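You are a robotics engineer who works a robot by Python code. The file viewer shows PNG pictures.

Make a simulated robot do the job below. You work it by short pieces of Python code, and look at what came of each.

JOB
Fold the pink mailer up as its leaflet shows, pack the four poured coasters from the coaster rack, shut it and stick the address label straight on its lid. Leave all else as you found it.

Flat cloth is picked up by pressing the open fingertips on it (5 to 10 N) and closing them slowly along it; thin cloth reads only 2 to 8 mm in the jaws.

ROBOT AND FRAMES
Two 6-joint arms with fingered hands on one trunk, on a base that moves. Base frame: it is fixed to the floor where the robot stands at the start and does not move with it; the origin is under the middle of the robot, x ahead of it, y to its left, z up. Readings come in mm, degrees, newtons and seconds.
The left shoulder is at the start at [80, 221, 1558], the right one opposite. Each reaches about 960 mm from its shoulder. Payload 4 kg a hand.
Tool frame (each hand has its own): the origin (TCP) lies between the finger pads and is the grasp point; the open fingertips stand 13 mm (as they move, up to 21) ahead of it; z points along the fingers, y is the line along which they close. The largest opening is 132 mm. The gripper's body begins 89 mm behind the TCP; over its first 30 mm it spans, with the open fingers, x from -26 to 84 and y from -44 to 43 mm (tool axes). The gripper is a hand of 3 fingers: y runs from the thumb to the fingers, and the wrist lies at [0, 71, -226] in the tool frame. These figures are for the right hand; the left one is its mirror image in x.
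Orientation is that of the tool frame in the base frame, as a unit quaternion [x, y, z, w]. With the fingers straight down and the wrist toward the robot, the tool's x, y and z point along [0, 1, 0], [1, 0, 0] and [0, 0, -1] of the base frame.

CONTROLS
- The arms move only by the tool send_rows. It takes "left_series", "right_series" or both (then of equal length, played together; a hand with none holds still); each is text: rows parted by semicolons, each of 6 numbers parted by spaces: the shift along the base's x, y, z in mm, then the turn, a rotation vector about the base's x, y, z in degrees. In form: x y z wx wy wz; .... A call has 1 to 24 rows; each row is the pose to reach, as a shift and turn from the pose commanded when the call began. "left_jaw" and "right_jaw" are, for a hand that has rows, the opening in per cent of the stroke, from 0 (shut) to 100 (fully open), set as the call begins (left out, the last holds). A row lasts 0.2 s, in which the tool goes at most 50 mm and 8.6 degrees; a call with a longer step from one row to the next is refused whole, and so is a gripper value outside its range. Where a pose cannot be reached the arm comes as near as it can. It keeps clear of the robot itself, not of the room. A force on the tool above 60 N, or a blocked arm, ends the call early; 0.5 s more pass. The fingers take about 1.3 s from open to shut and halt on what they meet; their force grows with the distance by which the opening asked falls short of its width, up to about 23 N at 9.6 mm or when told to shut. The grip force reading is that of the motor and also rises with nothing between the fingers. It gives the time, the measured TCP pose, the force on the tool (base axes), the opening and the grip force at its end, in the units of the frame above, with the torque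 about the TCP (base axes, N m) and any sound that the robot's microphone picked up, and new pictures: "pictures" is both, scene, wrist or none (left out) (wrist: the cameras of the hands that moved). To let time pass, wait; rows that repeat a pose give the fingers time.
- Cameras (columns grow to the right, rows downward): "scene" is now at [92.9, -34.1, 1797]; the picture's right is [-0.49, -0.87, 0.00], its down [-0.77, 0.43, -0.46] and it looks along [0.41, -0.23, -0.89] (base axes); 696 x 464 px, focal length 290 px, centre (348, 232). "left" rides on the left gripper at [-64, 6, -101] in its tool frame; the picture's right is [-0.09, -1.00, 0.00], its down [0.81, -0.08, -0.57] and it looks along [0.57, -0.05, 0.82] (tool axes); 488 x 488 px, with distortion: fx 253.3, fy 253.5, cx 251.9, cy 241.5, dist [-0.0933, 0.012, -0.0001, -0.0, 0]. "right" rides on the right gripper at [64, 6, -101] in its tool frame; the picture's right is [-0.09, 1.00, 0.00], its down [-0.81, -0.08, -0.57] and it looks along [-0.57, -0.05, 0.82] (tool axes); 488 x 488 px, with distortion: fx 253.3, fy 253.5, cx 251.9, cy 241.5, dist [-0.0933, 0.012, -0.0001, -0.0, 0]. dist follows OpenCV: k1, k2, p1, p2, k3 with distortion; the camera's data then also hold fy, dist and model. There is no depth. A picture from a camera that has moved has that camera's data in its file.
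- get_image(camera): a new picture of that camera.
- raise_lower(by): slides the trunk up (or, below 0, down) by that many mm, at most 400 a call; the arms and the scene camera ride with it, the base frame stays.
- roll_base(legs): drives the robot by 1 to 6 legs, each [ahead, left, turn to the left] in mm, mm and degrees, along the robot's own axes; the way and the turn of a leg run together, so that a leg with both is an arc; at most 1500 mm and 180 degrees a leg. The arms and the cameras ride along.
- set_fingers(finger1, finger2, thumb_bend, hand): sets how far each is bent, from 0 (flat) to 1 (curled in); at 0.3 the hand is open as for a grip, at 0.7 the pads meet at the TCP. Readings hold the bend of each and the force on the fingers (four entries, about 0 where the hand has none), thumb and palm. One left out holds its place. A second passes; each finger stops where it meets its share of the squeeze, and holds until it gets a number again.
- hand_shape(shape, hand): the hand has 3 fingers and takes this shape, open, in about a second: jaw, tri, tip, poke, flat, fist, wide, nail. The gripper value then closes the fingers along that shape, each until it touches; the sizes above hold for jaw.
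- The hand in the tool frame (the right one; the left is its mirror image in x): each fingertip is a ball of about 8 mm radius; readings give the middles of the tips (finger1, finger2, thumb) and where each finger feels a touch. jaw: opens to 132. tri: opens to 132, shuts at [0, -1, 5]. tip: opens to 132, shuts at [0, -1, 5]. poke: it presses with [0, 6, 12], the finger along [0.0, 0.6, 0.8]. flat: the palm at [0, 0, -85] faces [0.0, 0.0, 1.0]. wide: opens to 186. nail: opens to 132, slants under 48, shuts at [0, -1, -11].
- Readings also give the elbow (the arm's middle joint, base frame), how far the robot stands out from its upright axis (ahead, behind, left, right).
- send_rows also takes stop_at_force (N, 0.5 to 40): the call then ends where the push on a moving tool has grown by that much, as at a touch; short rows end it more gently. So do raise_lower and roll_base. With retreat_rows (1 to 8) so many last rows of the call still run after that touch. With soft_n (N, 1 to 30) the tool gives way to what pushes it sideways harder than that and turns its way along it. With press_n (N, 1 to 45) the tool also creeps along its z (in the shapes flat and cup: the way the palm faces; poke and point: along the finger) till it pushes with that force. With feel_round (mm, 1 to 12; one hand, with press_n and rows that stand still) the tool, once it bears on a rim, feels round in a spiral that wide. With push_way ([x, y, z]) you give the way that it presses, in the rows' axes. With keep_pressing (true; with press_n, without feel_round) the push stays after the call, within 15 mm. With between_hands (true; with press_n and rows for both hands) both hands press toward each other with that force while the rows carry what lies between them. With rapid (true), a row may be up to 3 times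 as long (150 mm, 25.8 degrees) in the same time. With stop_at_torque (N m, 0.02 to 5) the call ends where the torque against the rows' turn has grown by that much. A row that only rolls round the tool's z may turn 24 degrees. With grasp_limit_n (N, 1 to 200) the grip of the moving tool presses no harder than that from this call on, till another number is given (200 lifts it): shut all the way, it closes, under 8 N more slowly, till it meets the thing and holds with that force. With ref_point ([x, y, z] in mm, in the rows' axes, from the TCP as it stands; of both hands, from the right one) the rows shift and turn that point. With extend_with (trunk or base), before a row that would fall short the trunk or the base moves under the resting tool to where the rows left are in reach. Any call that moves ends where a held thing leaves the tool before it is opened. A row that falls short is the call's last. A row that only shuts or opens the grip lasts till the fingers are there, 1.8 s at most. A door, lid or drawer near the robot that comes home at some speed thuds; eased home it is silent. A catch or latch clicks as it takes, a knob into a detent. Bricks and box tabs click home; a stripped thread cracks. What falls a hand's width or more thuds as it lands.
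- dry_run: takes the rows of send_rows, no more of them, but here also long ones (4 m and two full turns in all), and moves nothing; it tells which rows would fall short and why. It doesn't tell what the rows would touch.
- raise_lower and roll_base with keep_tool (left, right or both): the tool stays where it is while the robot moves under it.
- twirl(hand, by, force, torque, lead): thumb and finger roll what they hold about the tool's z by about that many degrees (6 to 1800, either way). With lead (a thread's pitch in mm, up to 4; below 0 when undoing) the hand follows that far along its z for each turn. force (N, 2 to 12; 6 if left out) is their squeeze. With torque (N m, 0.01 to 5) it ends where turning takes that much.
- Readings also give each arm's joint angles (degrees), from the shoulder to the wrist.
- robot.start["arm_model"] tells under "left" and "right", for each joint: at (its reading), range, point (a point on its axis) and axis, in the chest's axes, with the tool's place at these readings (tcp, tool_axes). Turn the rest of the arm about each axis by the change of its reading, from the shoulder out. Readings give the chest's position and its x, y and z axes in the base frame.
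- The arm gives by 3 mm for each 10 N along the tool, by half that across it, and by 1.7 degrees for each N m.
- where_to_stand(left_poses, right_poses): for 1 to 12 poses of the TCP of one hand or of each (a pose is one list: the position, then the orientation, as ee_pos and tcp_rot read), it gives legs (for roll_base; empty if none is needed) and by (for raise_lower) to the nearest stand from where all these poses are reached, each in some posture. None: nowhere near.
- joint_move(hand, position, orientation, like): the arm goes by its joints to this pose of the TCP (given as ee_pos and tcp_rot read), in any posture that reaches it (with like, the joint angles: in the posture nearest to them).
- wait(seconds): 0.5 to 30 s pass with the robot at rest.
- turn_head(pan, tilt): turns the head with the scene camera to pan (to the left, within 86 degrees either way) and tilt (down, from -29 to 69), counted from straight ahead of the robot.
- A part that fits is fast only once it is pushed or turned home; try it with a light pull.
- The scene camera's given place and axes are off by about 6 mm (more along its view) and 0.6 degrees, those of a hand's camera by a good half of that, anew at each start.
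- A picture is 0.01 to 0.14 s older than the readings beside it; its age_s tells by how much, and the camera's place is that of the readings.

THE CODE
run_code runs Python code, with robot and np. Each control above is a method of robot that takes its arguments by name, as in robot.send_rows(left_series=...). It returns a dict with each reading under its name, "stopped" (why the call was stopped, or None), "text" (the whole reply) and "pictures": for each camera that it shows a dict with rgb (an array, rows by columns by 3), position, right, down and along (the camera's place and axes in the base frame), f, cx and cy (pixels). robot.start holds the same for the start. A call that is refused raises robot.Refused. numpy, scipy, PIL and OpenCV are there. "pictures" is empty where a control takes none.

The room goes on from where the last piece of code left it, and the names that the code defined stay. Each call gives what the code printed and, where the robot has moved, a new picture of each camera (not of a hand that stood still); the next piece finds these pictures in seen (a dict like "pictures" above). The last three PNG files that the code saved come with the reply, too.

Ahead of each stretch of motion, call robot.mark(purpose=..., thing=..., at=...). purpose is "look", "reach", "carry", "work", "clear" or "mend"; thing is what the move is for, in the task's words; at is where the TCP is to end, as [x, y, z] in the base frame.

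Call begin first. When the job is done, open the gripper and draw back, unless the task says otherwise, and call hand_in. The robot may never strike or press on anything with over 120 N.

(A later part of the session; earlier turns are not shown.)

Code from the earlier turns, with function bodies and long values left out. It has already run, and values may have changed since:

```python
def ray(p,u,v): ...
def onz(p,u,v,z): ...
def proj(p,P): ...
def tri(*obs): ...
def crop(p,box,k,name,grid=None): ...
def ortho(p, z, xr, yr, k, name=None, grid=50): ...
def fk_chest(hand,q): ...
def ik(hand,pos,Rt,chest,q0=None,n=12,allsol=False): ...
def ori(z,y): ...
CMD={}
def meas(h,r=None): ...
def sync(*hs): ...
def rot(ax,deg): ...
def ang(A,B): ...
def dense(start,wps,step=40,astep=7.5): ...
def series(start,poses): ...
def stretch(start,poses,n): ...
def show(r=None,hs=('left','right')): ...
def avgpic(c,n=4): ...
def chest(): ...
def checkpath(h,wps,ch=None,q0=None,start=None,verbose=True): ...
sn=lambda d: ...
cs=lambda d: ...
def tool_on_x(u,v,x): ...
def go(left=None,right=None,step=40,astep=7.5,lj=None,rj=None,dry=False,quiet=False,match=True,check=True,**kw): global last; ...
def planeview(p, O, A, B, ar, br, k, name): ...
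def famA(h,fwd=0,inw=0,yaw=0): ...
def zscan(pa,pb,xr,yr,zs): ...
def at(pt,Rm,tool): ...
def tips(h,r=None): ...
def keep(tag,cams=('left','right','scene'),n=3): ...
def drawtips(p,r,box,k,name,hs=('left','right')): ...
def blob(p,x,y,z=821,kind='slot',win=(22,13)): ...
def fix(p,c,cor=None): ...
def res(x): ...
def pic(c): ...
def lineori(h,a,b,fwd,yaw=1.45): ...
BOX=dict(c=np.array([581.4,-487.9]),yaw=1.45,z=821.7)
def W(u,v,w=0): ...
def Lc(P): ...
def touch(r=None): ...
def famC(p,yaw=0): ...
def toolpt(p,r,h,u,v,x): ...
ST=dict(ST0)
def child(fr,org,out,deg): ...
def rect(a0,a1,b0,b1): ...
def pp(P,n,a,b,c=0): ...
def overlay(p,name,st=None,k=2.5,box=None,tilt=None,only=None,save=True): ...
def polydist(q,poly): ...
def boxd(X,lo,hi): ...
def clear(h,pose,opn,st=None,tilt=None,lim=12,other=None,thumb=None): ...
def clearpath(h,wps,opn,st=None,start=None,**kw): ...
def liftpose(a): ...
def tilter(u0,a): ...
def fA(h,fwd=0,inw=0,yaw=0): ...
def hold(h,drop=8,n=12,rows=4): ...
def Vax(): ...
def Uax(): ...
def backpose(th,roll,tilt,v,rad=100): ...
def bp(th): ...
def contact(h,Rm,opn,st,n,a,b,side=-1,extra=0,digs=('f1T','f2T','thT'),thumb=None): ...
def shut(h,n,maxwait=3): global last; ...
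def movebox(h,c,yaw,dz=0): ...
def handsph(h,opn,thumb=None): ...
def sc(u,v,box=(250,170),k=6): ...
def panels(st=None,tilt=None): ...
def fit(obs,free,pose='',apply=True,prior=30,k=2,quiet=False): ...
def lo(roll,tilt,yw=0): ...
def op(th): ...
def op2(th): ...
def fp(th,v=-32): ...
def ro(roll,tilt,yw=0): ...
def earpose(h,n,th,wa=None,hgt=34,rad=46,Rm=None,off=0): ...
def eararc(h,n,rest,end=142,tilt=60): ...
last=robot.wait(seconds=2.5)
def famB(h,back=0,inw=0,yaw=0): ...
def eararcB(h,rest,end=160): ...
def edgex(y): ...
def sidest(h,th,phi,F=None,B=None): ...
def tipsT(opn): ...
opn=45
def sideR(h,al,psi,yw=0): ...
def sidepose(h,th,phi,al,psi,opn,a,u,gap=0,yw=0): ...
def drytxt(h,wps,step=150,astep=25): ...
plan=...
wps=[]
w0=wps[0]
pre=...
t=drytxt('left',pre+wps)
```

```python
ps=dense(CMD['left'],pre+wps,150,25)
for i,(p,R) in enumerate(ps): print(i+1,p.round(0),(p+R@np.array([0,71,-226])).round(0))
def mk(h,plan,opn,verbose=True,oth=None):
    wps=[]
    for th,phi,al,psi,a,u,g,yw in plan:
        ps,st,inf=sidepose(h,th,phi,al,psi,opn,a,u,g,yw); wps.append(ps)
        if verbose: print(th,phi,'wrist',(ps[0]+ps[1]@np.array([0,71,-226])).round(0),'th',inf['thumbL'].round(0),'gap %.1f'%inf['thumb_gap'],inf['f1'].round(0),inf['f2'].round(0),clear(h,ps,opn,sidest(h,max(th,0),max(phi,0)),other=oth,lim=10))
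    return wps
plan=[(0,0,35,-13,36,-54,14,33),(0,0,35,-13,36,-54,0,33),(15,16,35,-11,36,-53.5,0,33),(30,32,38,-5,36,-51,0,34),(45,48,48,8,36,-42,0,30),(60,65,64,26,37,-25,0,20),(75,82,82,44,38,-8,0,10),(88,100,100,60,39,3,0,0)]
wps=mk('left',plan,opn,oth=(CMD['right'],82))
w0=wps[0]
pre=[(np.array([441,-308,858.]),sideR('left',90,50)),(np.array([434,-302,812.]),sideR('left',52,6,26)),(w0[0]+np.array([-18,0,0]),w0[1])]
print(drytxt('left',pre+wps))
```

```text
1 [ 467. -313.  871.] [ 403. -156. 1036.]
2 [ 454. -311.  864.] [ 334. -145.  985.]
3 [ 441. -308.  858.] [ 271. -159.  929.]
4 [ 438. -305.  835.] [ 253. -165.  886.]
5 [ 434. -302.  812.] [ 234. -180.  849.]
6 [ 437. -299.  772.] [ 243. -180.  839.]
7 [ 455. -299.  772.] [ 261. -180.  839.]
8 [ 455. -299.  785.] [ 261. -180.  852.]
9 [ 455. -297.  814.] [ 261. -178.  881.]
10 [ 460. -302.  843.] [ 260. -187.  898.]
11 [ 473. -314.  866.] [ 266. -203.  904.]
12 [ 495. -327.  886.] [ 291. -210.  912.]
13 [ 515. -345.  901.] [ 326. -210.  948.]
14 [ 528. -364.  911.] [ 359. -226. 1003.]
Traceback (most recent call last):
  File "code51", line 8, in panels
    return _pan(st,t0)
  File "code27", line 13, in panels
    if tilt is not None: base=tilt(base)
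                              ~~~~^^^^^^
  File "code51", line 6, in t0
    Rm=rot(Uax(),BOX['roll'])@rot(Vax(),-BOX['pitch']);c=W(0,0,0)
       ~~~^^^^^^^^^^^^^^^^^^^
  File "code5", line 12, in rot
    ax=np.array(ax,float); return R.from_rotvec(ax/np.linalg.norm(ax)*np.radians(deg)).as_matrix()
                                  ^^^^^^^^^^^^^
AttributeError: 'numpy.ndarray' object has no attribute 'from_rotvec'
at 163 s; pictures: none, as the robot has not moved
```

```python
from scipy.spatial.transform import Rotation as R
wps=mk('left',plan,opn,oth=(CMD['right'],82))
w0=wps[0]
pre=[(np.array([441,-308,858.]),sideR('left',90,50)),(np.array([434,-302,812.]),sideR('left',52,6,26)),(w0[0]+np.array([-18,0,0]),w0[1])]
print(drytxt('left',pre+wps))
print(last['left_elbow'],last['chest position'],last['stands out'])
```

```text
0 0 wrist [ 274. -164.  854.] th [-82. 178. -69.] gap 58.9 [-53. 227. -44.] [-55. 213. -25.] {'iL': (4, 'f12'), 'table': (2, 'f2T')}
0 0 wrist [ 274. -164.  868.] th [-82. 178. -55.] gap 44.9 [-53. 227. -30.] [-55. 213. -11.] {'iL': (-7, 'f12'), 'table': (2, 'f2T')}
15 16 wrist [ 275. -157.  891.] th [-81. 180. -26.] gap 33.7 [-52. 229.  -1.] [-55. 215.  19.] {'iL': (-4, 'f12'), 'table': (2, 'f2T')}
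30 32 wrist [ 283. -148.  902.] th [-78. 176.   1.] gap 22.9 [-48. 223.  29.] [-54. 209.  48.] {'iL': (0, 'f1T')}
45 48 wrist [ 300. -148.  898.] th [-63. 165.  21.] gap 15.6 [-36. 208.  59.] [-48. 194.  75.] {'iL': (0, 'f1T')}
60 65 wrist [ 332. -154.  906.] th [-34. 153.  36.] gap 10.9 [-17. 186.  87.] [-33. 171.  97.] {'iL': (0, 'f1T')}
75 82 wrist [ 372. -162.  949.] th [-10. 141.  48.] gap 9.8 [  2. 157. 108.] [-18. 143. 110.] {'oL': (9, 'thT'), 'iL': (0, 'f1T')}
88 100 wrist [ 405. -192. 1015.] th [  3. 130.  57.] gap 9.9 [ 13. 125. 119.] [ -7. 113. 117.] {'oL': (9, 'thT'), 'iL': (0, 'f1T')}
every row is in reach
[136.9, -252.6, 1116.8] [62.1, -472.0, 1495.8] [517.0, 290.0, 334.0, 314.0]
at 163 s; pictures: scene
```

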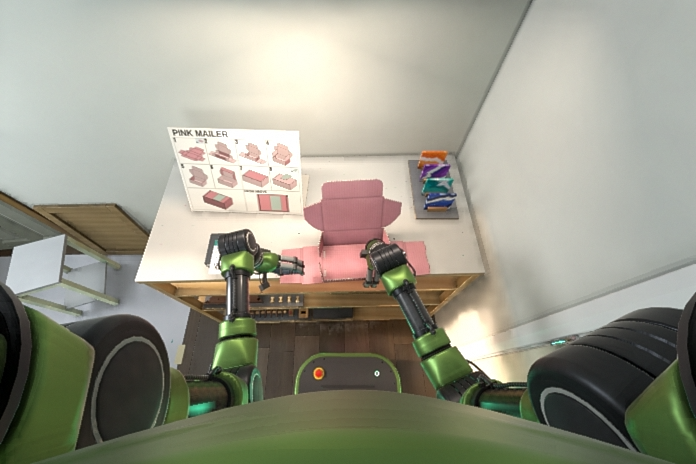

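```python
clearpath('left',pre+[w0],opn,ST)
robot.mark(purpose='reach',thing='left side flap of the mailer',at=[float(x) for x in w0[0]])
go(left=pre+[(w0[0],w0[1],12)],lj=34)
print([Lc(t_) for t_ in tips('left')])
if np.linalg.norm(last['left_force'])<2.5:
    robot.mark(purpose='work',thing='left side wall of the mailer',at=[float(x) for x in wps[3][0]])
    go(left=[(a_,b_,14) for a_,b_ in wps[1:4]])
    touch()
    ST.update(oL=30,sL=1,iL=1)
    overlay(pic('scene'),'/tmp/ovs.png',k=6,box=(250,170,450,320))
    overlay(pic('left'),'/tmp/ovl.png',k=2)
```

```text
left clear {'iL': (0, 'f2T', 21), 'sL': (5, 'thT', 7), 'oL': (6, 'thT', 9), 'table': (2, 'f2T', 27)} of 28
left pos [ 432.8 -299.8  795.3] z [0.92, -0.38, -0.09] y [0.32, 0.61, 0.72] F [-7.4, 2.8, 26.5] open 66.0 grip 0.0 ff [0.0, 29.9, 0.0, 0.0, 0.1, 0.0] q [37.0, -20.0, 0.0, 66.0, 65.0, -69.0, -75.0]
t 167.6 stopped stopped in row 20 (left hand): the force on the tool passed its limit at 67 N (the readings are from after the stop); the commanded pose is now the measured one ["left joints allow a turn about the tool's z of: [30.0, -60.0]", 'stops so far: 2, the hardest at 67 N', 'stopped in row 20 (left hand): the force on the tool passed its limit at 67 N (the readings are from after the stop); the commanded pose is now the measured one']
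Traceback (most recent call last):
  File "code93", line 4, in <module>
    go(left=pre+[(w0[0],w0[1],12)],lj=34)
    ~~^^^^^^^^^^^^^^^^^^^^^^^^^^^^^^^^^^^
  File "code8", line 27, in go
    show(hs=list(P)); raise RuntimeError('stopped: '+str(last['stopped']))
                      ^^^^^^^^^^^^^^^^^^^^^^^^^^^^^^^^^^^^^^^^^^^^^^^^^^^^
RuntimeError: stopped: stopped in row 20 (left hand): the force on the tool passed its limit at 67 N (the readings are from after the stop); the commanded pose is now the measured one
at 168 s; hardest force stop 67 N; pictures: scene, right, left
```

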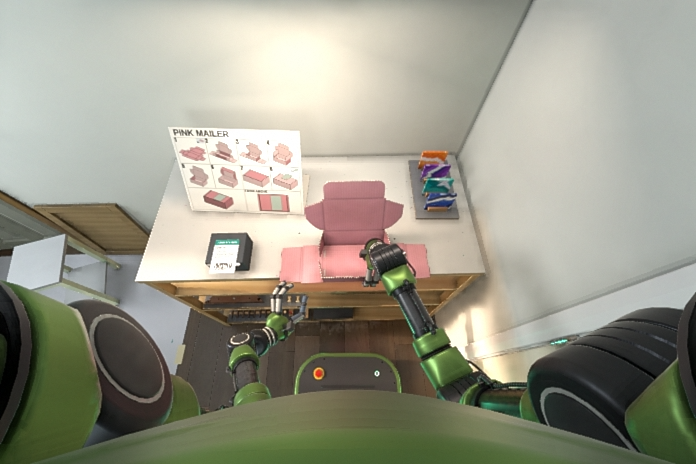

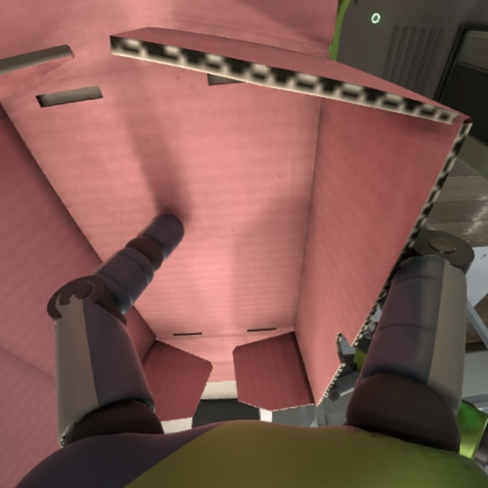

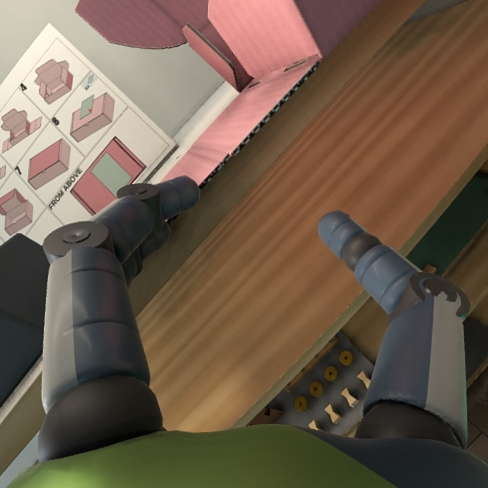

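```python
print([Lc(t_) for t_ in tips('left')], last['left_touch'], last['left_bend'])
sync('left')
p0,R0=CMD['left']
tg=p0+np.array([-16,0,10.])
robot.mark(purpose='mend',thing='left side flap of the mailer',at=[float(x) for x in tg])
go(left=[(p0+np.array([-5,0,9.]),R0),(tg,R0)],lj=34)
print([Lc(t_) for t_ in tips('left')]); show()
overlay(avgpic('scene',3),'/tmp/ovs.png',k=6,box=(250,170,450,320))
overlay(pic('left'),'/tmp/ovl.png',k=2)
overlay(pic('right'),'/tmp/ovr.png',k=2)
```

```text
[array([-75.96, 210.43,   7.74]), array([-64.86, 238.35,   3.51]), array([-101.83,  173.23,  -55.88])] [None, [15.6, 55.7, 12.7], None] [0.53, 0.42, 0.52]
left pos [ 416.2 -304.4  797.2] z [0.91, -0.39, -0.12] y [0.36, 0.64, 0.68] F [0.6, 0.0, -0.2] open 43.4 grip 0.0 ff [0.1, 0.0, 0.1, 0.0, 0.0, 0.1] q [41.0, -21.0, 0.0, 68.0, 61.0, -74.0, -72.0]
t 169.2 stopped None ["left joints allow a turn about the tool's z of: [10.0, -70.0]", 'stops so far: 2, the hardest at 67 N']
[array([-96.71, 201.83,  -0.51]), array([-83.61, 225.45,  -7.55]), array([-115.67,  180.15,  -41.17])]
left pos [ 416.2 -304.4  797.2] z [0.91, -0.39, -0.12] y [0.36, 0.64, 0.68] F [0.6, 0.0, -0.2] open 43.4 grip 0.0 ff [0.1, 0.0, 0.1, 0.0, 0.0, 0.1] q [41.0, -21.0, 0.0, 68.0, 61.0, -74.0, -72.0]
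right pos [ 500.  -531.9  838.5] z [-0.04, 0.16, -0.99] y [-1.0, -0.06, 0.03] F [-1.5, -1.6, 3.9] open 83.7 grip 0.0 ff [0.8, 0.0, 0.0, 0.1, 3.6, 0.0] q [-22.0, -9.0, 0.0, 96.0, -7.0, -48.0, -155.0]
t 169.2 stopped None ["left joints allow a turn about the tool's z of: [10.0, -70.0]", 'stops so far: 2, the hardest at 67 N']
at 169 s; pictures: scene, right, left, ovs.png, ovl.png, ovr.png
```

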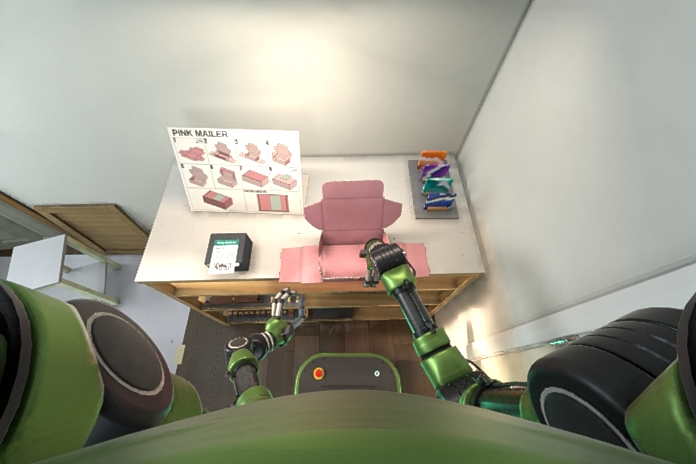

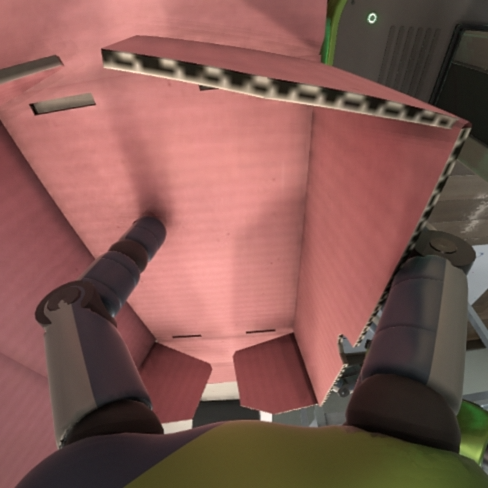

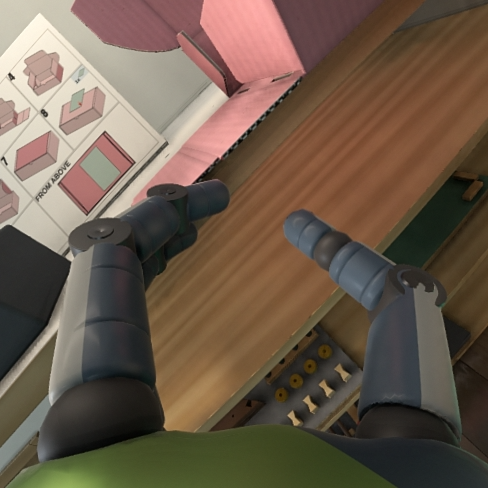

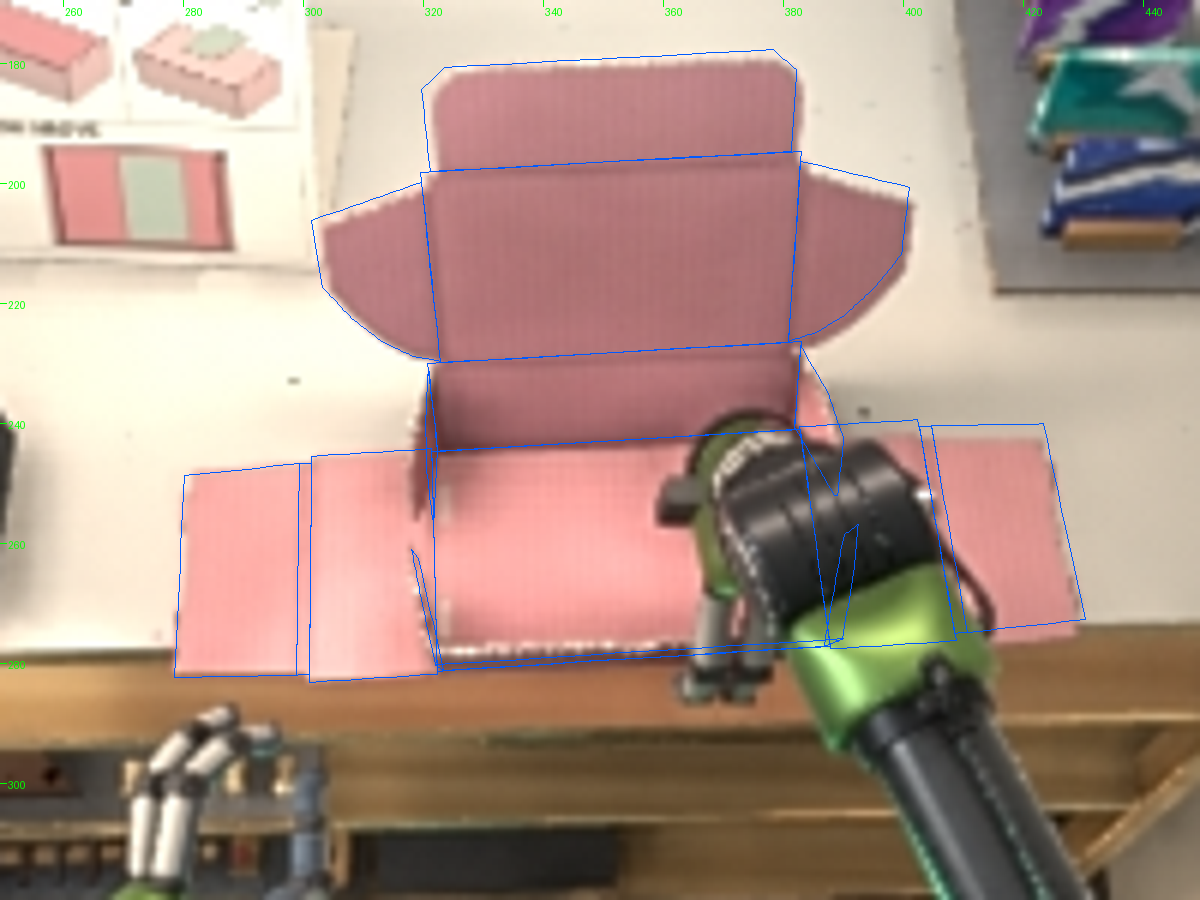

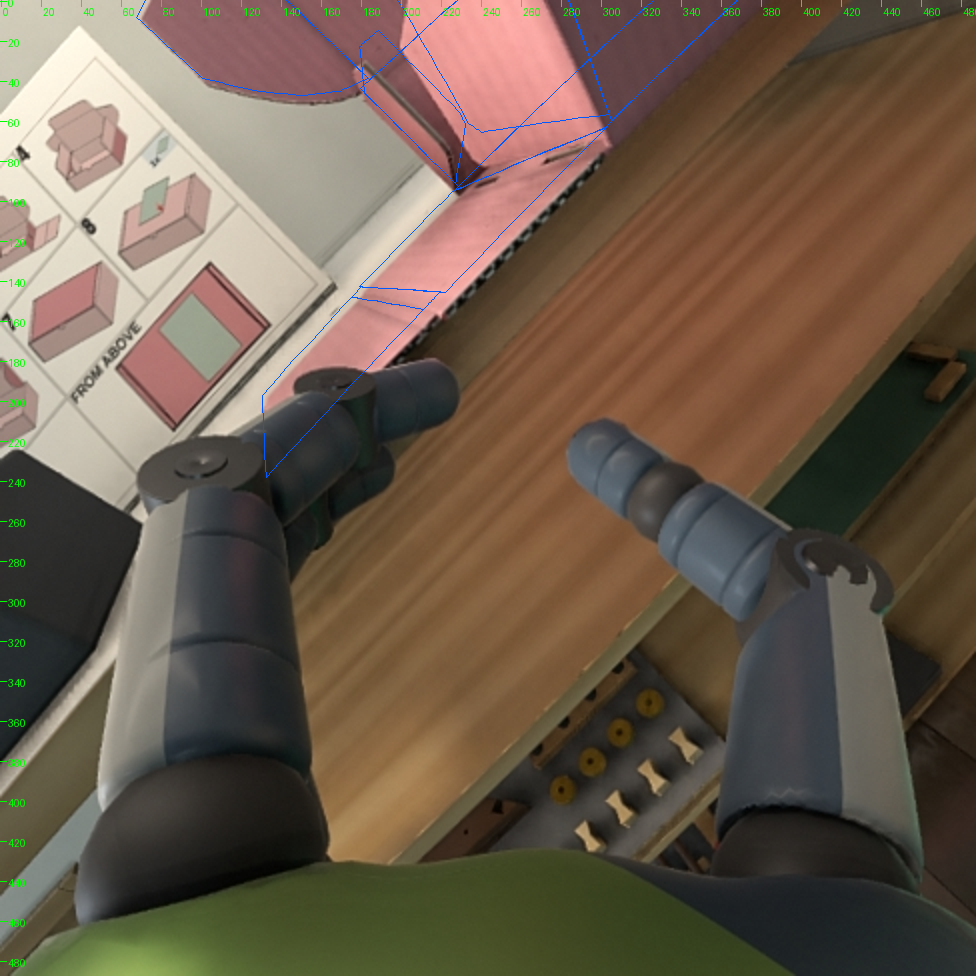

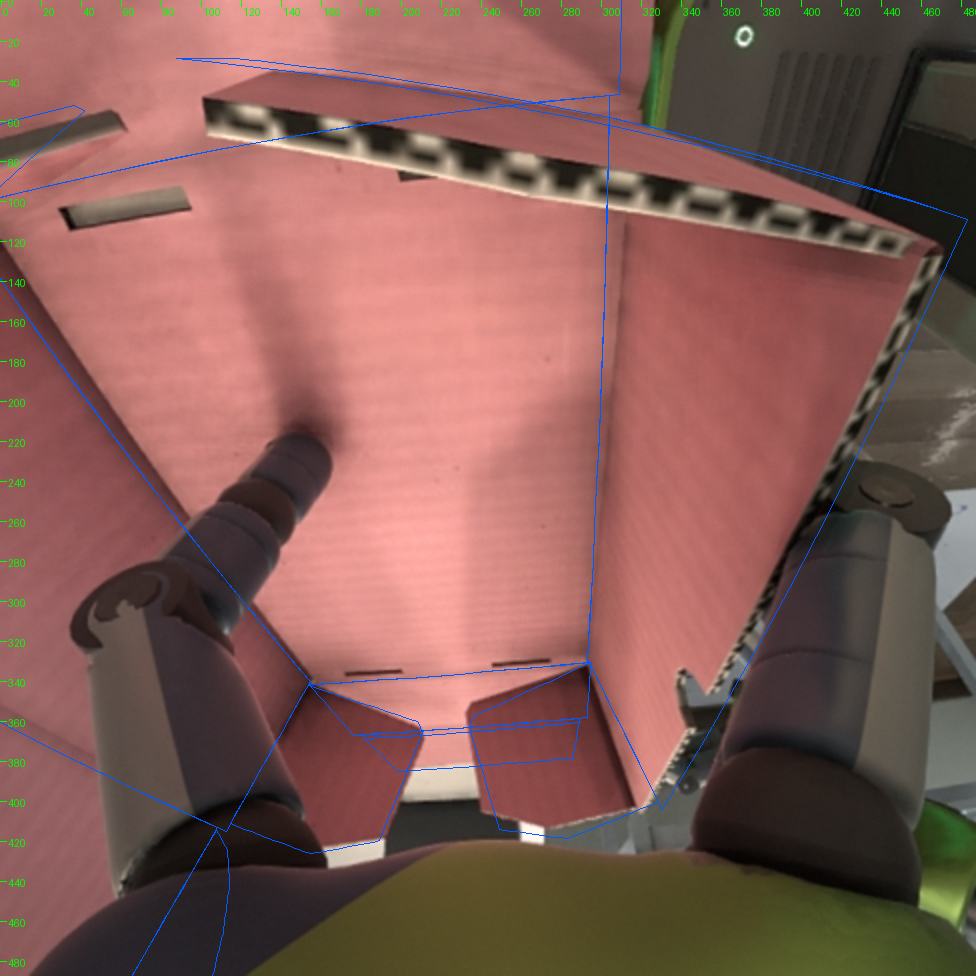

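```python
pl=avgpic('left',4); pr=avgpic('right',4); psn=avgpic('scene',4)
crop(pl,(150,20,330,200),6,'/tmp/a.png',grid=10)
crop(pr,(130,310,340,430),5,'/tmp/b.png',grid=10)
crop(pr,(0,20,340,150),3.5,'/tmp/c.png',grid=10)
print(Lc(pl['position']), Lc(pr['position']))
```

```text
[-209.72  209.82   34.92] [ -43.13 -118.97  108.47]
at 169 s; pictures: a.png, b.png, c.png
```

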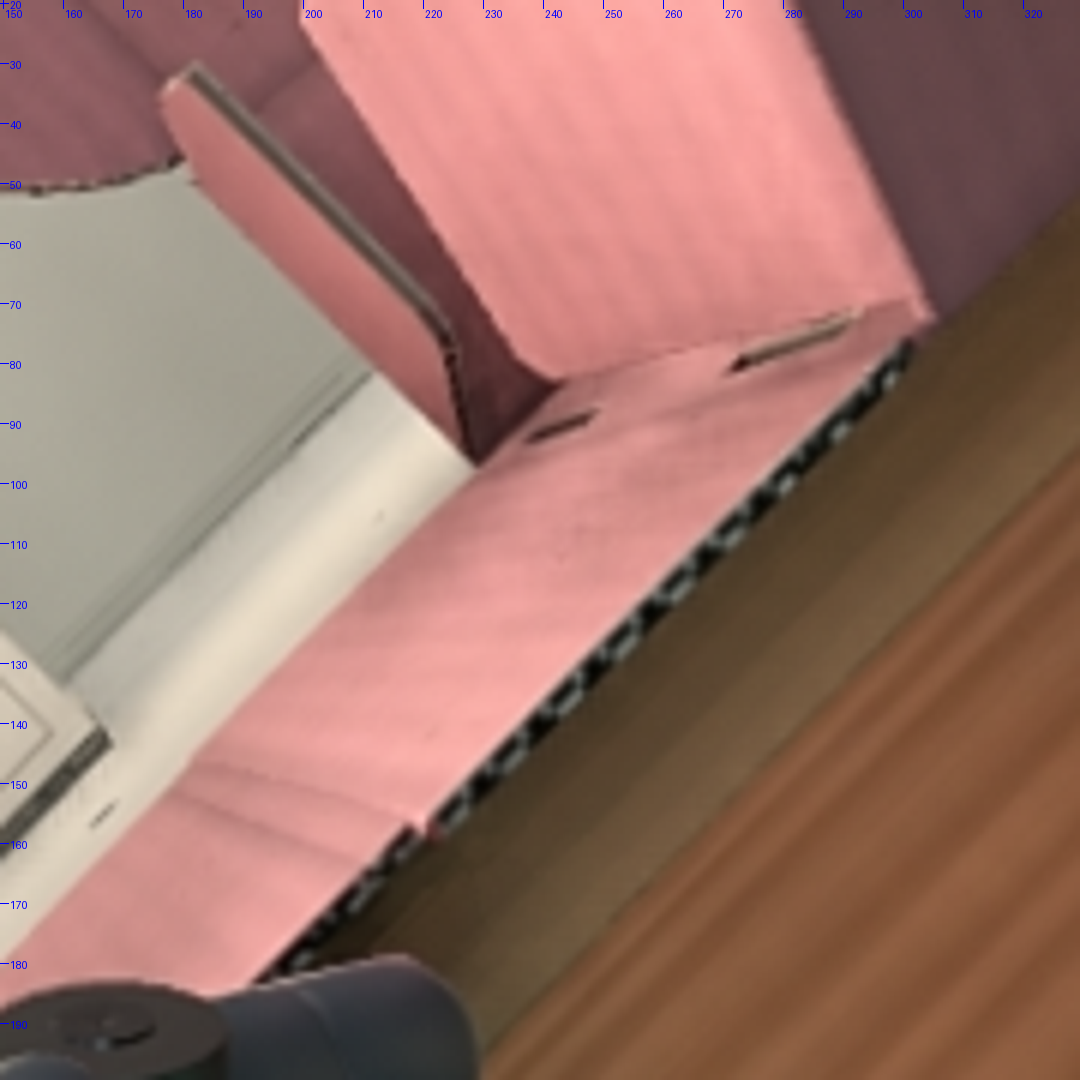

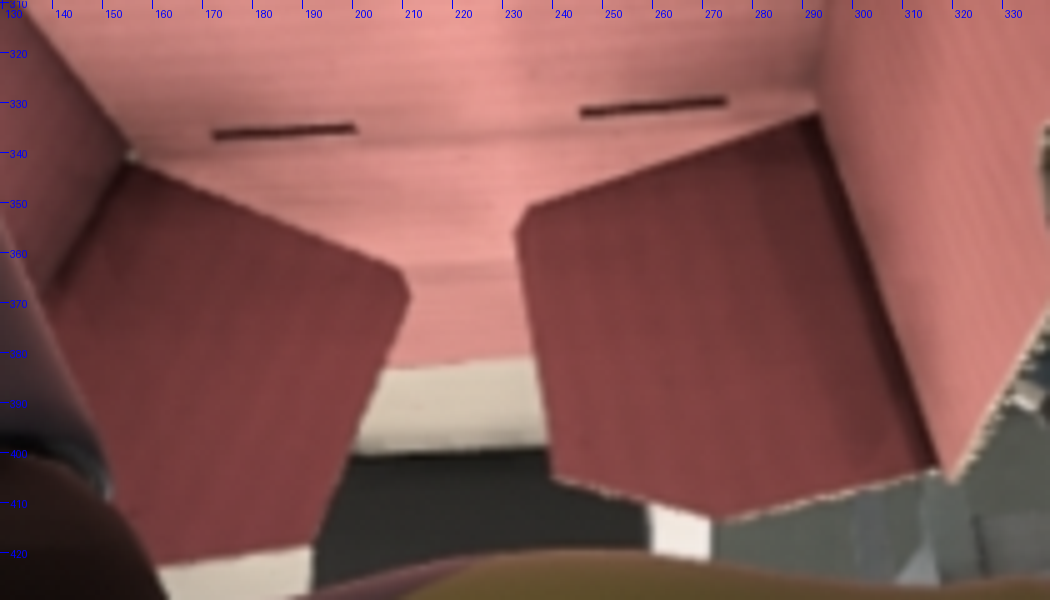

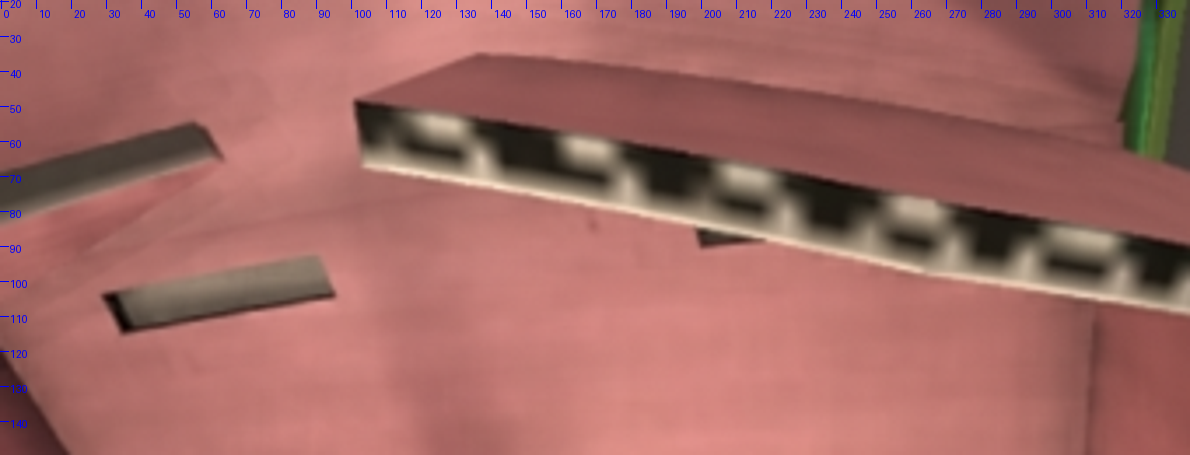

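```python
for nm,uv in [('LB back',(172,336.5)),('LB front',(200.7,335)),('LF back',(245.7,332)),('LF front',(274.7,329.7)),('RB c1',(28.5,103.5)),('RB c2',(90,92.5)),('RB c3',(95,103.5)),('RB c4',(35,114.5)),('RF',(200,90)),('corner BL',(156,341.5)),('corner FL',(293,331.5))]:
    q=onz(pr,*uv,822.5); print(nm,q.round(1),Lc(q).round(1))
for nm,a_,b_ in [('LB back',(172,336.5),(237,92.5)),('LB front',(200.7,335),(248.5,88.3)),('LF back',(245.7,332),(271.3,80.8)),('LF front',(274.7,329.7),(292,71.5))]:
    q=tri((pr,*a_),(pl,*b_)); print(nm,q)
for nm,uv in [('oL front H1',(300.5,75.5)),('oL front H2',(220.5,157)),('iL front start',(217,156.3)),('iL front',(190,183))]:
    for z in (822.5,820,818):
        q=onz(pl,*uv,z); print(nm,z,Lc(q).round(1))
```

```text
LB back [ 576.9 -391.6  822.5] [47.1 98.5  0. ]
LB front [ 549.6 -392.2  822.5] [19.9 99.6  0. ]
LF back [ 507.6 -393.6  822.5] [-22.1 100.9   0. ]
LF front [ 480.8 -394.6  822.5] [-49.  101.6   0. ]
RB c1 [ 585.8 -593.3  822.5] [  43.4 -103.4    0. ]
RB c2 [ 558.6 -594.3  822.5] [  16.2 -102.7    0. ]
RB c3 [ 558.3 -590.2  822.5] [ 16.1 -98.5   0. ]
RB c4 [ 585.5 -588.9  822.5] [ 43.3 -98.9   0. ]
RF [ 515.8 -591.6  822.5] [-26.4 -97.2   0. ]
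corner BL [ 595.2 -382.2  822.5] [ 66.  106.8   0. ]
corner FL [ 463.2 -388.4  822.5] [-66.1 108.9   0. ]
LB back (array([ 578.64, -386.35,  819.61]), [0.3, 0.3])
LB front (array([ 550.58, -387.45,  819.59]), [0.6, 0.6])
LF back (array([ 507.52, -388.52,  819.22]), [0.8, 0.8])
LF front (array([ 480.05, -390.92,  819.86]), [0.8, 0.8])
oL front H1 822.5 [-82.9 123.6   0. ]
oL front H1 820 [-73.9 117.4  -2.5]
oL front H1 818 [-66.6 112.4  -4.5]
oL front H2 822.5 [-81.6 184.7   0. ]
oL front H2 820 [-72.4 182.9  -2.5]
oL front H2 818 [-65.1 181.5  -4.5]
iL front start 822.5 [-75.7 184.7   0. ]
iL front start 820 [-66.1 182.9  -2.5]
iL front start 818 [-58.4 181.5  -4.5]
iL front 822.5 [-72.7 204.6   0. ]
iL front 820 [-62.9 204.3  -2.5]
iL front 818 [-55.  204.   -4.5]
at 169 s; pictures: none, as the robot has not moved
```

```python
BOX.update(c=np.array([534.6,-492.0]),yaw=2.25,roll=0); ST.update(F=79,eFL=82,eBL=85,oL=0,sL=0,iL=0)
plan=[(0,0,35,-13,-19,-57.5,16,33),(0,0,35,-13,-19,-57.5,0,33),(15,15,35,-11,-17,-57.5,0,33),(30,30,38,-5,-8,-53,0,34),(38,39,42,0,16,-47,0,33),(47,50,49,9,34,-39,0,29),(60,65,64,26,37,-25,0,20),(75,82,82,44,38,-8,0,10),(88,100,100,60,39,3,0,0)]
wps=mk('left',plan,opn,oth=(CMD['right'],82))
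w0=wps[0]
pre=[(np.array([416,-335,775.]),sideR('left',40,-8,32)),(w0[0]+np.array([-14,0,0]),w0[1])]
print(w0[0]); clearpath('left',pre+[w0],opn,ST)
print(drytxt('left',pre+wps))
```

```text
0 0 wrist [ 279. -212.  852.] th [-85. 123. -71.] gap 60.9 [-56. 172. -46.] [-59. 158. -26.] {'oL': (5, 'f12'), 'sL': (7, 'f12'), 'iL': (9, 'f11'), 'table': (1, 'f2T')}
0 0 wrist [ 279. -212.  868.] th [-85. 123. -55.] gap 44.9 [-56. 172. -30.] [-59. 158. -10.] {'oL': (-8, 'f12'), 'sL': (-3, 'f12'), 'iL': (2, 'f12'), 'table': (1, 'f2T')}
15 15 wrist [ 280. -201.  876.] th [-85. 128. -41.] gap 34.3 [-56. 177. -15.] [-59. 164.   4.] {'oL': (-4, 'f12'), 'sL': (-3, 'f12'), 'iL': (-1, 'f12'), 'table': (1, 'f2T')}
30 30 wrist [ 290. -179.  878.] th [-80. 138. -23.] gap 24.3 [-50. 185.   6.] [-56. 171.  25.] {'oL': (0, 'f1T'), 'sL': (0, 'f12'), 'iL': (0, 'f12'), 'table': (0, 'f2T')}
38 39 wrist [ 297. -157.  890.] th [-72. 156.  -1.] gap 19.8 [-43. 201.  31.] [-51. 187.  49.] {'sL': (9, 'f1T'), 'iL': (0, 'f1T')}
47 50 wrist [ 309. -146.  898.] th [-59. 162.  22.] gap 14.3 [-33. 204.  61.] [-45. 190.  77.] {'iL': (0, 'f1T')}
60 65 wrist [ 338. -148.  906.] th [-34. 153.  36.] gap 10.9 [-17. 186.  87.] [-33. 171.  97.] {'iL': (0, 'f1T')}
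75 82 wrist [ 379. -158.  949.] th [-10. 141.  48.] gap 9.8 [  2. 157. 108.] [-18. 143. 110.] {'oL': (9, 'thT'), 'iL': (0, 'f1T')}
88 100 wrist [ 410. -188. 1015.] th [  3. 130.  57.] gap 9.9 [ 13. 125. 119.] [ -7. 113. 117.] {'oL': (9, 'thT'), 'iL': (0, 'f1T')}
[ 453.79 -349.18  769.7 ]
left clear {'oL': (5, 'f12', 9), 'sL': (7, 'f12', 9), 'table': (1, 'f2T', 9), 'iL': (9, 'f11', 9)} of 10
every row is in reach
at 169 s; pictures: scene
```

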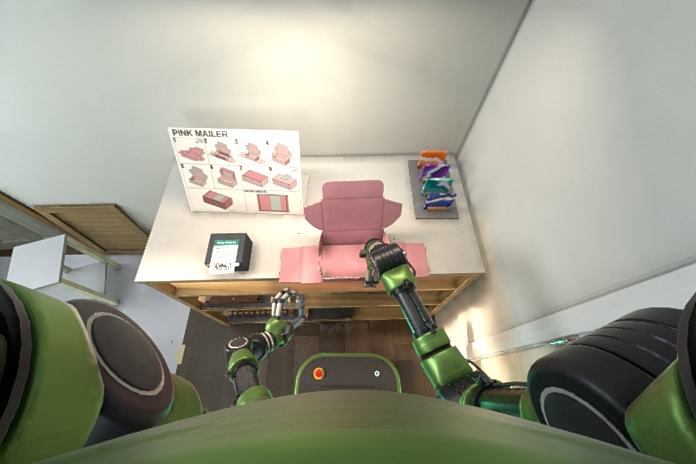

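```python
plan[0]=(0,0,35,-13,-19,-58.5,17,33); plan[1]=(0,0,35,-13,-19,-58.5,0,33); plan[2]=(15,15,35,-11,-17,-58.5,0,33); plan[3]=(30,30,38,-5,-6,-56,0,34); plan[4]=(38,39,42,0,16,-48,0,33)
wps=mk('left',plan,opn,False); w0=wps[0]
pre=[(np.array([416,-335,772.]),sideR('left',40,-8,32)),(w0[0]+np.array([-14,0,0]),w0[1])]
sync('right')
robot.mark(purpose='mend',thing='mailer floor (hold it down)',at=[float(x) for x in CMD['right'][0]])
hold('right',drop=0,n=20,rows=3)
robot.mark(purpose='reach',thing='left side flap of the mailer',at=[float(x) for x in w0[0]])
go(left=pre,lj=34)
go(left=[(w0[0],w0[1],5)],stop_at_force=3)
print([Lc(t_) for t_ in tips('left')])
if np.linalg.norm(last['left_force'])<2.5 and not last['stopped']:
    robot.mark(purpose='work',thing='left side wall of the mailer',at=[float(x) for x in wps[3][0]])
    go(left=[(a_,b_,10) for a_,b_ in wps[1:4]])
    touch(); show()
    ST.update(oL=30,sL=0,iL=0)
    overlay(pic('scene'),'/tmp/ovs.png',k=6,box=(250,170,450,320))
    overlay(pic('left'),'/tmp/ovl.png',k=2)
```

```text
right pos [ 501.7 -533.5  838.1] z [-0.01, 0.16, -0.99] y [-1.0, -0.06, 0.01] F [-1.8, -1.0, 15.8] open 82.7 grip 0.0 ff [3.2, 0.1, 0.0, 0.0, 12.5, 0.0] q [-22.0, -9.0, 0.0, 95.0, -7.0, -47.0, -155.0]
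t 170.2 stopped None ["right joints allow a turn about the tool's z of: [120.0, -10.0]", 'stops so far: 2, the hardest at 67 N']
left pos [ 437.6 -353.5  761.2] z [0.89, -0.4, -0.21] y [0.45, 0.72, 0.52] F [-1.1, 0.7, -0.4] open 44.7 grip 0.1 ff [0.0, 0.0, 0.0, 0.1, 0.1, 0.1] q [17.0, -16.0, 0.0, 58.0, 75.0, -62.0, -60.0]
t 171.5 stopped None ["left joints allow a turn about the tool's z of: [60.0, -50.0]", 'stops so far: 2, the hardest at 67 N']
left pos [ 448.8 -353.8  762.4] z [0.89, -0.4, -0.21] y [0.45, 0.72, 0.52] F [-1.0, 0.1, 0.7] open 44.7 grip 0.0 ff [0.1, 0.0, 0.0, 0.1, 0.0, 0.0] q [16.0, -15.0, 0.0, 57.0, 76.0, -61.0, -59.0]
t 172.7 stopped None ["left joints allow a turn about the tool's z of: [60.0, -40.0]", 'stops so far: 2, the hardest at 67 N']
[array([-62.8 , 153.43, -35.48]), array([-60.72, 166.58, -55.81]), array([-92.12, 118.02, -77.5 ])]
left pos [ 451.2 -336.1  813.1] z [0.87, -0.49, -0.09] y [0.45, 0.7, 0.56] F [-2.4, 0.1, -2.4] open 43.8 grip 0.1 ff [1.6, 2.6, 0.0, 0.0, 0.0, 0.0] q [27.0, -16.0, 0.0, 66.0, 69.0, -75.0, -63.0]
t 174.7 stopped None ["left joints allow a turn about the tool's z of: [80.0, -70.0]", 'stops so far: 2, the hardest at 67 N']
['left_touch: [[-18.8, 47.0, -8.4], [16.1, 27.2, 14.1], -]', 'right_touch: [[12.1, 44.1, -55.4], -, [5.0, -55.4, 13.3]]']
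left pos [ 451.2 -336.1  813.1] z [0.87, -0.49, -0.09] y [0.45, 0.7, 0.56] F [-2.4, 0.1, -2.4] open 43.8 grip 0.1 ff [1.6, 2.6, 0.0, 0.0, 0.0, 0.0] q [27.0, -16.0, 0.0, 66.0, 69.0, -75.0, -63.0]
right pos [ 502.4 -532.1  835.9] z [-0.01, 0.16, -0.99] y [-1.0, -0.06, -0.0] F [-2.5, -2.9, 18.4] open 80.8 grip 0.1 ff [2.0, 0.0, 0.0, 0.0, 16.3, 0.0] q [-23.0, -9.0, 0.0, 95.0, -8.0, -46.0, -154.0]
t 174.7 stopped None ["left joints allow a turn about the tool's z of: [80.0, -70.0]", 'stops so far: 2, the hardest at 67 N']
at 175 s; pictures: scene, left, ovs.png, ovl.png
```

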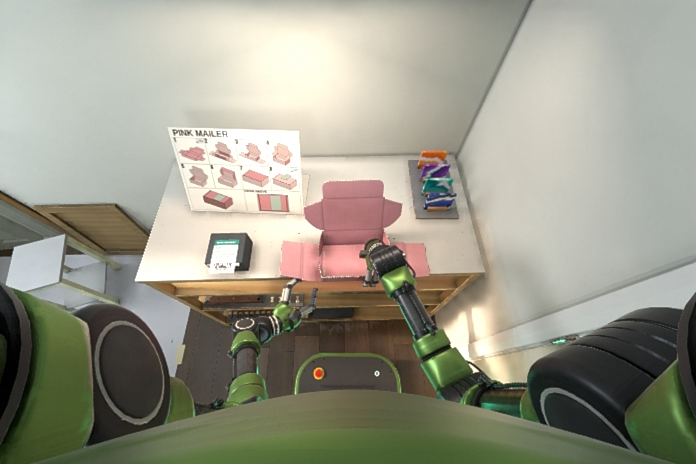

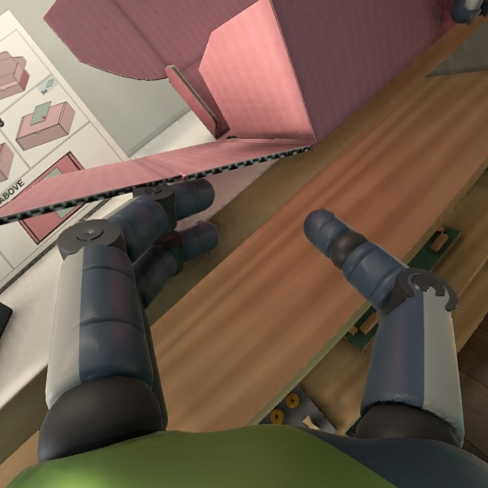

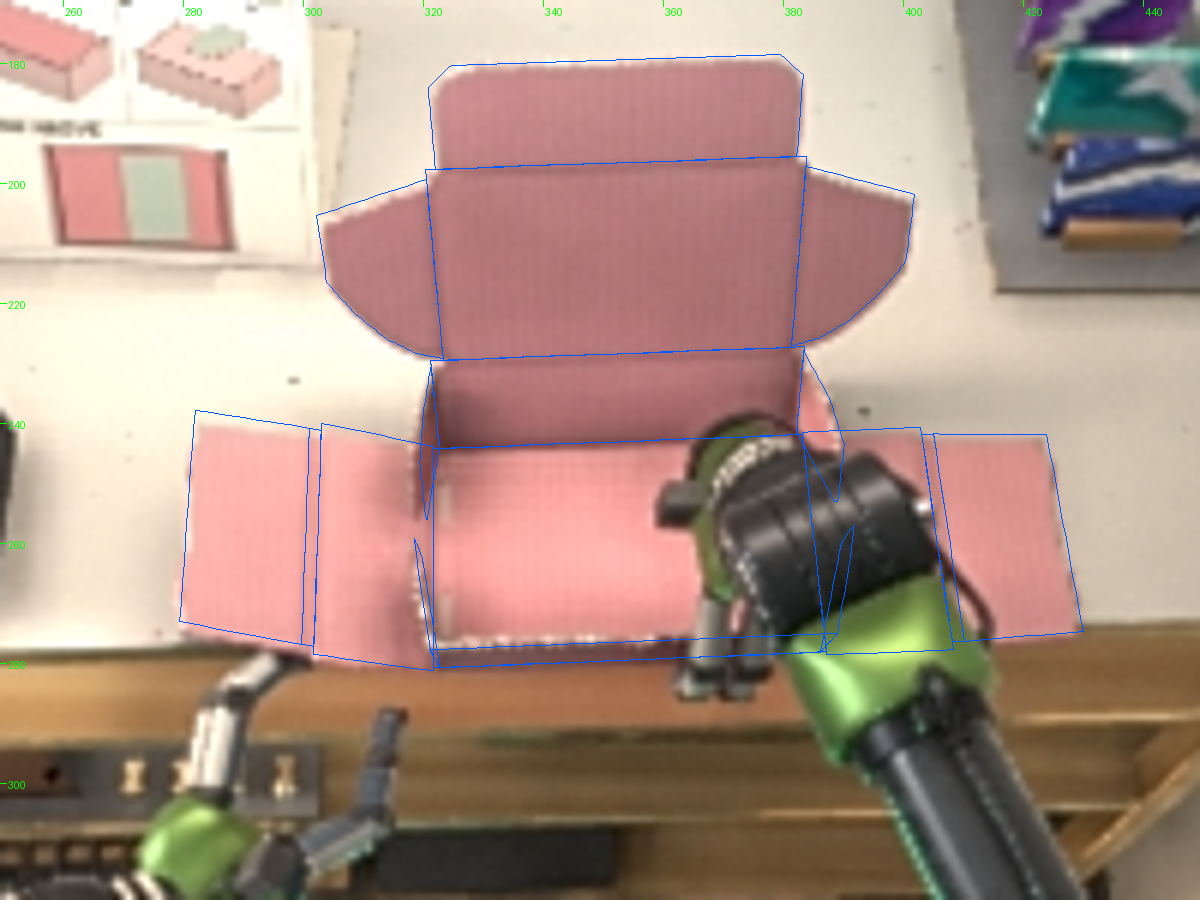

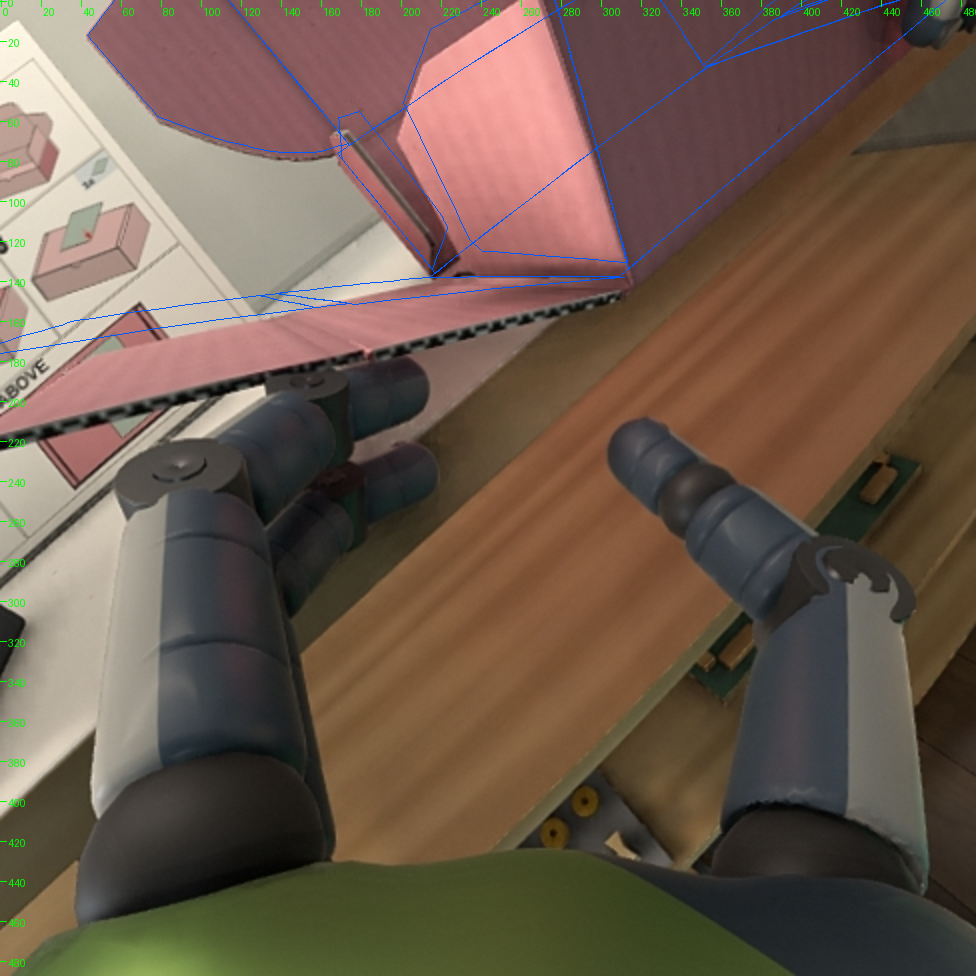

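```python
print(CMD['left'][0], meas('left')[0], ang(CMD['left'][1],meas('left')[1]))
sync('left')
seg=[(wps[3][0]+np.array([-2,0,1.]),wps[3][1],8)]+[(a_,b_,16) for a_,b_ in wps[4:]]
robot.mark(purpose='work',thing='left side wall of the mailer',at=[float(x) for x in wps[-1][0]])
go(left=seg)
print(CMD['left'][0]); touch(); show()
ST.update(oL=88,sL=6,iL=6,eFL=90,eBL=90)
overlay(pic('scene'),'/tmp/ovs.png',k=6,box=(250,170,450,320))
overlay(pic('left'),'/tmp/ovl.png',k=2)
overlay(pic('right'),'/tmp/ovr.png',k=2)
```

```text
[ 454.97 -333.13  820.17] [ 451.2 -336.1  813.1] 3.925388271815343
left pos [ 533.8 -365.1  910.8] z [0.54, -0.83, -0.16] y [0.0, -0.18, 0.98] F [-0.4, 1.5, 0.5] open 44.4 grip 0.1 ff [1.2, 0.0, 0.1, 0.0, 0.1, 0.1] q [13.0, -13.0, 0.0, 92.0, 41.0, -64.0, -86.0]
t 179.0 stopped None ["left joints allow a turn about the tool's z of: [50.0, -280.0]", 'stops so far: 2, the hardest at 67 N']
[ 530.32 -364.    910.75]
['left_touch: [[-16.7, 31.2, 15.6], -, -]', 'right_touch: [[12.2, 43.9, -55.0], -, [4.9, -54.1, 12.9]]']
left pos [ 533.8 -365.1  910.8] z [0.54, -0.83, -0.16] y [0.0, -0.18, 0.98] F [-0.4, 1.5, 0.5] open 44.4 grip 0.1 ff [1.2, 0.0, 0.1, 0.0, 0.1, 0.1] q [13.0, -13.0, 0.0, 92.0, 41.0, -64.0, -86.0]
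right pos [ 502.4 -532.1  836.1] z [-0.0, 0.16, -0.99] y [-1.0, -0.06, -0.01] F [-2.6, -3.2, 20.0] open 82.0 grip 0.2 ff [1.3, 0.0, 0.0, 0.0, 18.2, 0.0] q [-23.0, -9.0, 0.0, 96.0, -8.0, -46.0, -154.0]
t 179.0 stopped None ["left joints allow a turn about the tool's z of: [50.0, -280.0]", 'stops so far: 2, the hardest at 67 N']
at 179 s; pictures: scene, left, ovs.png, ovl.png, ovr.png
```

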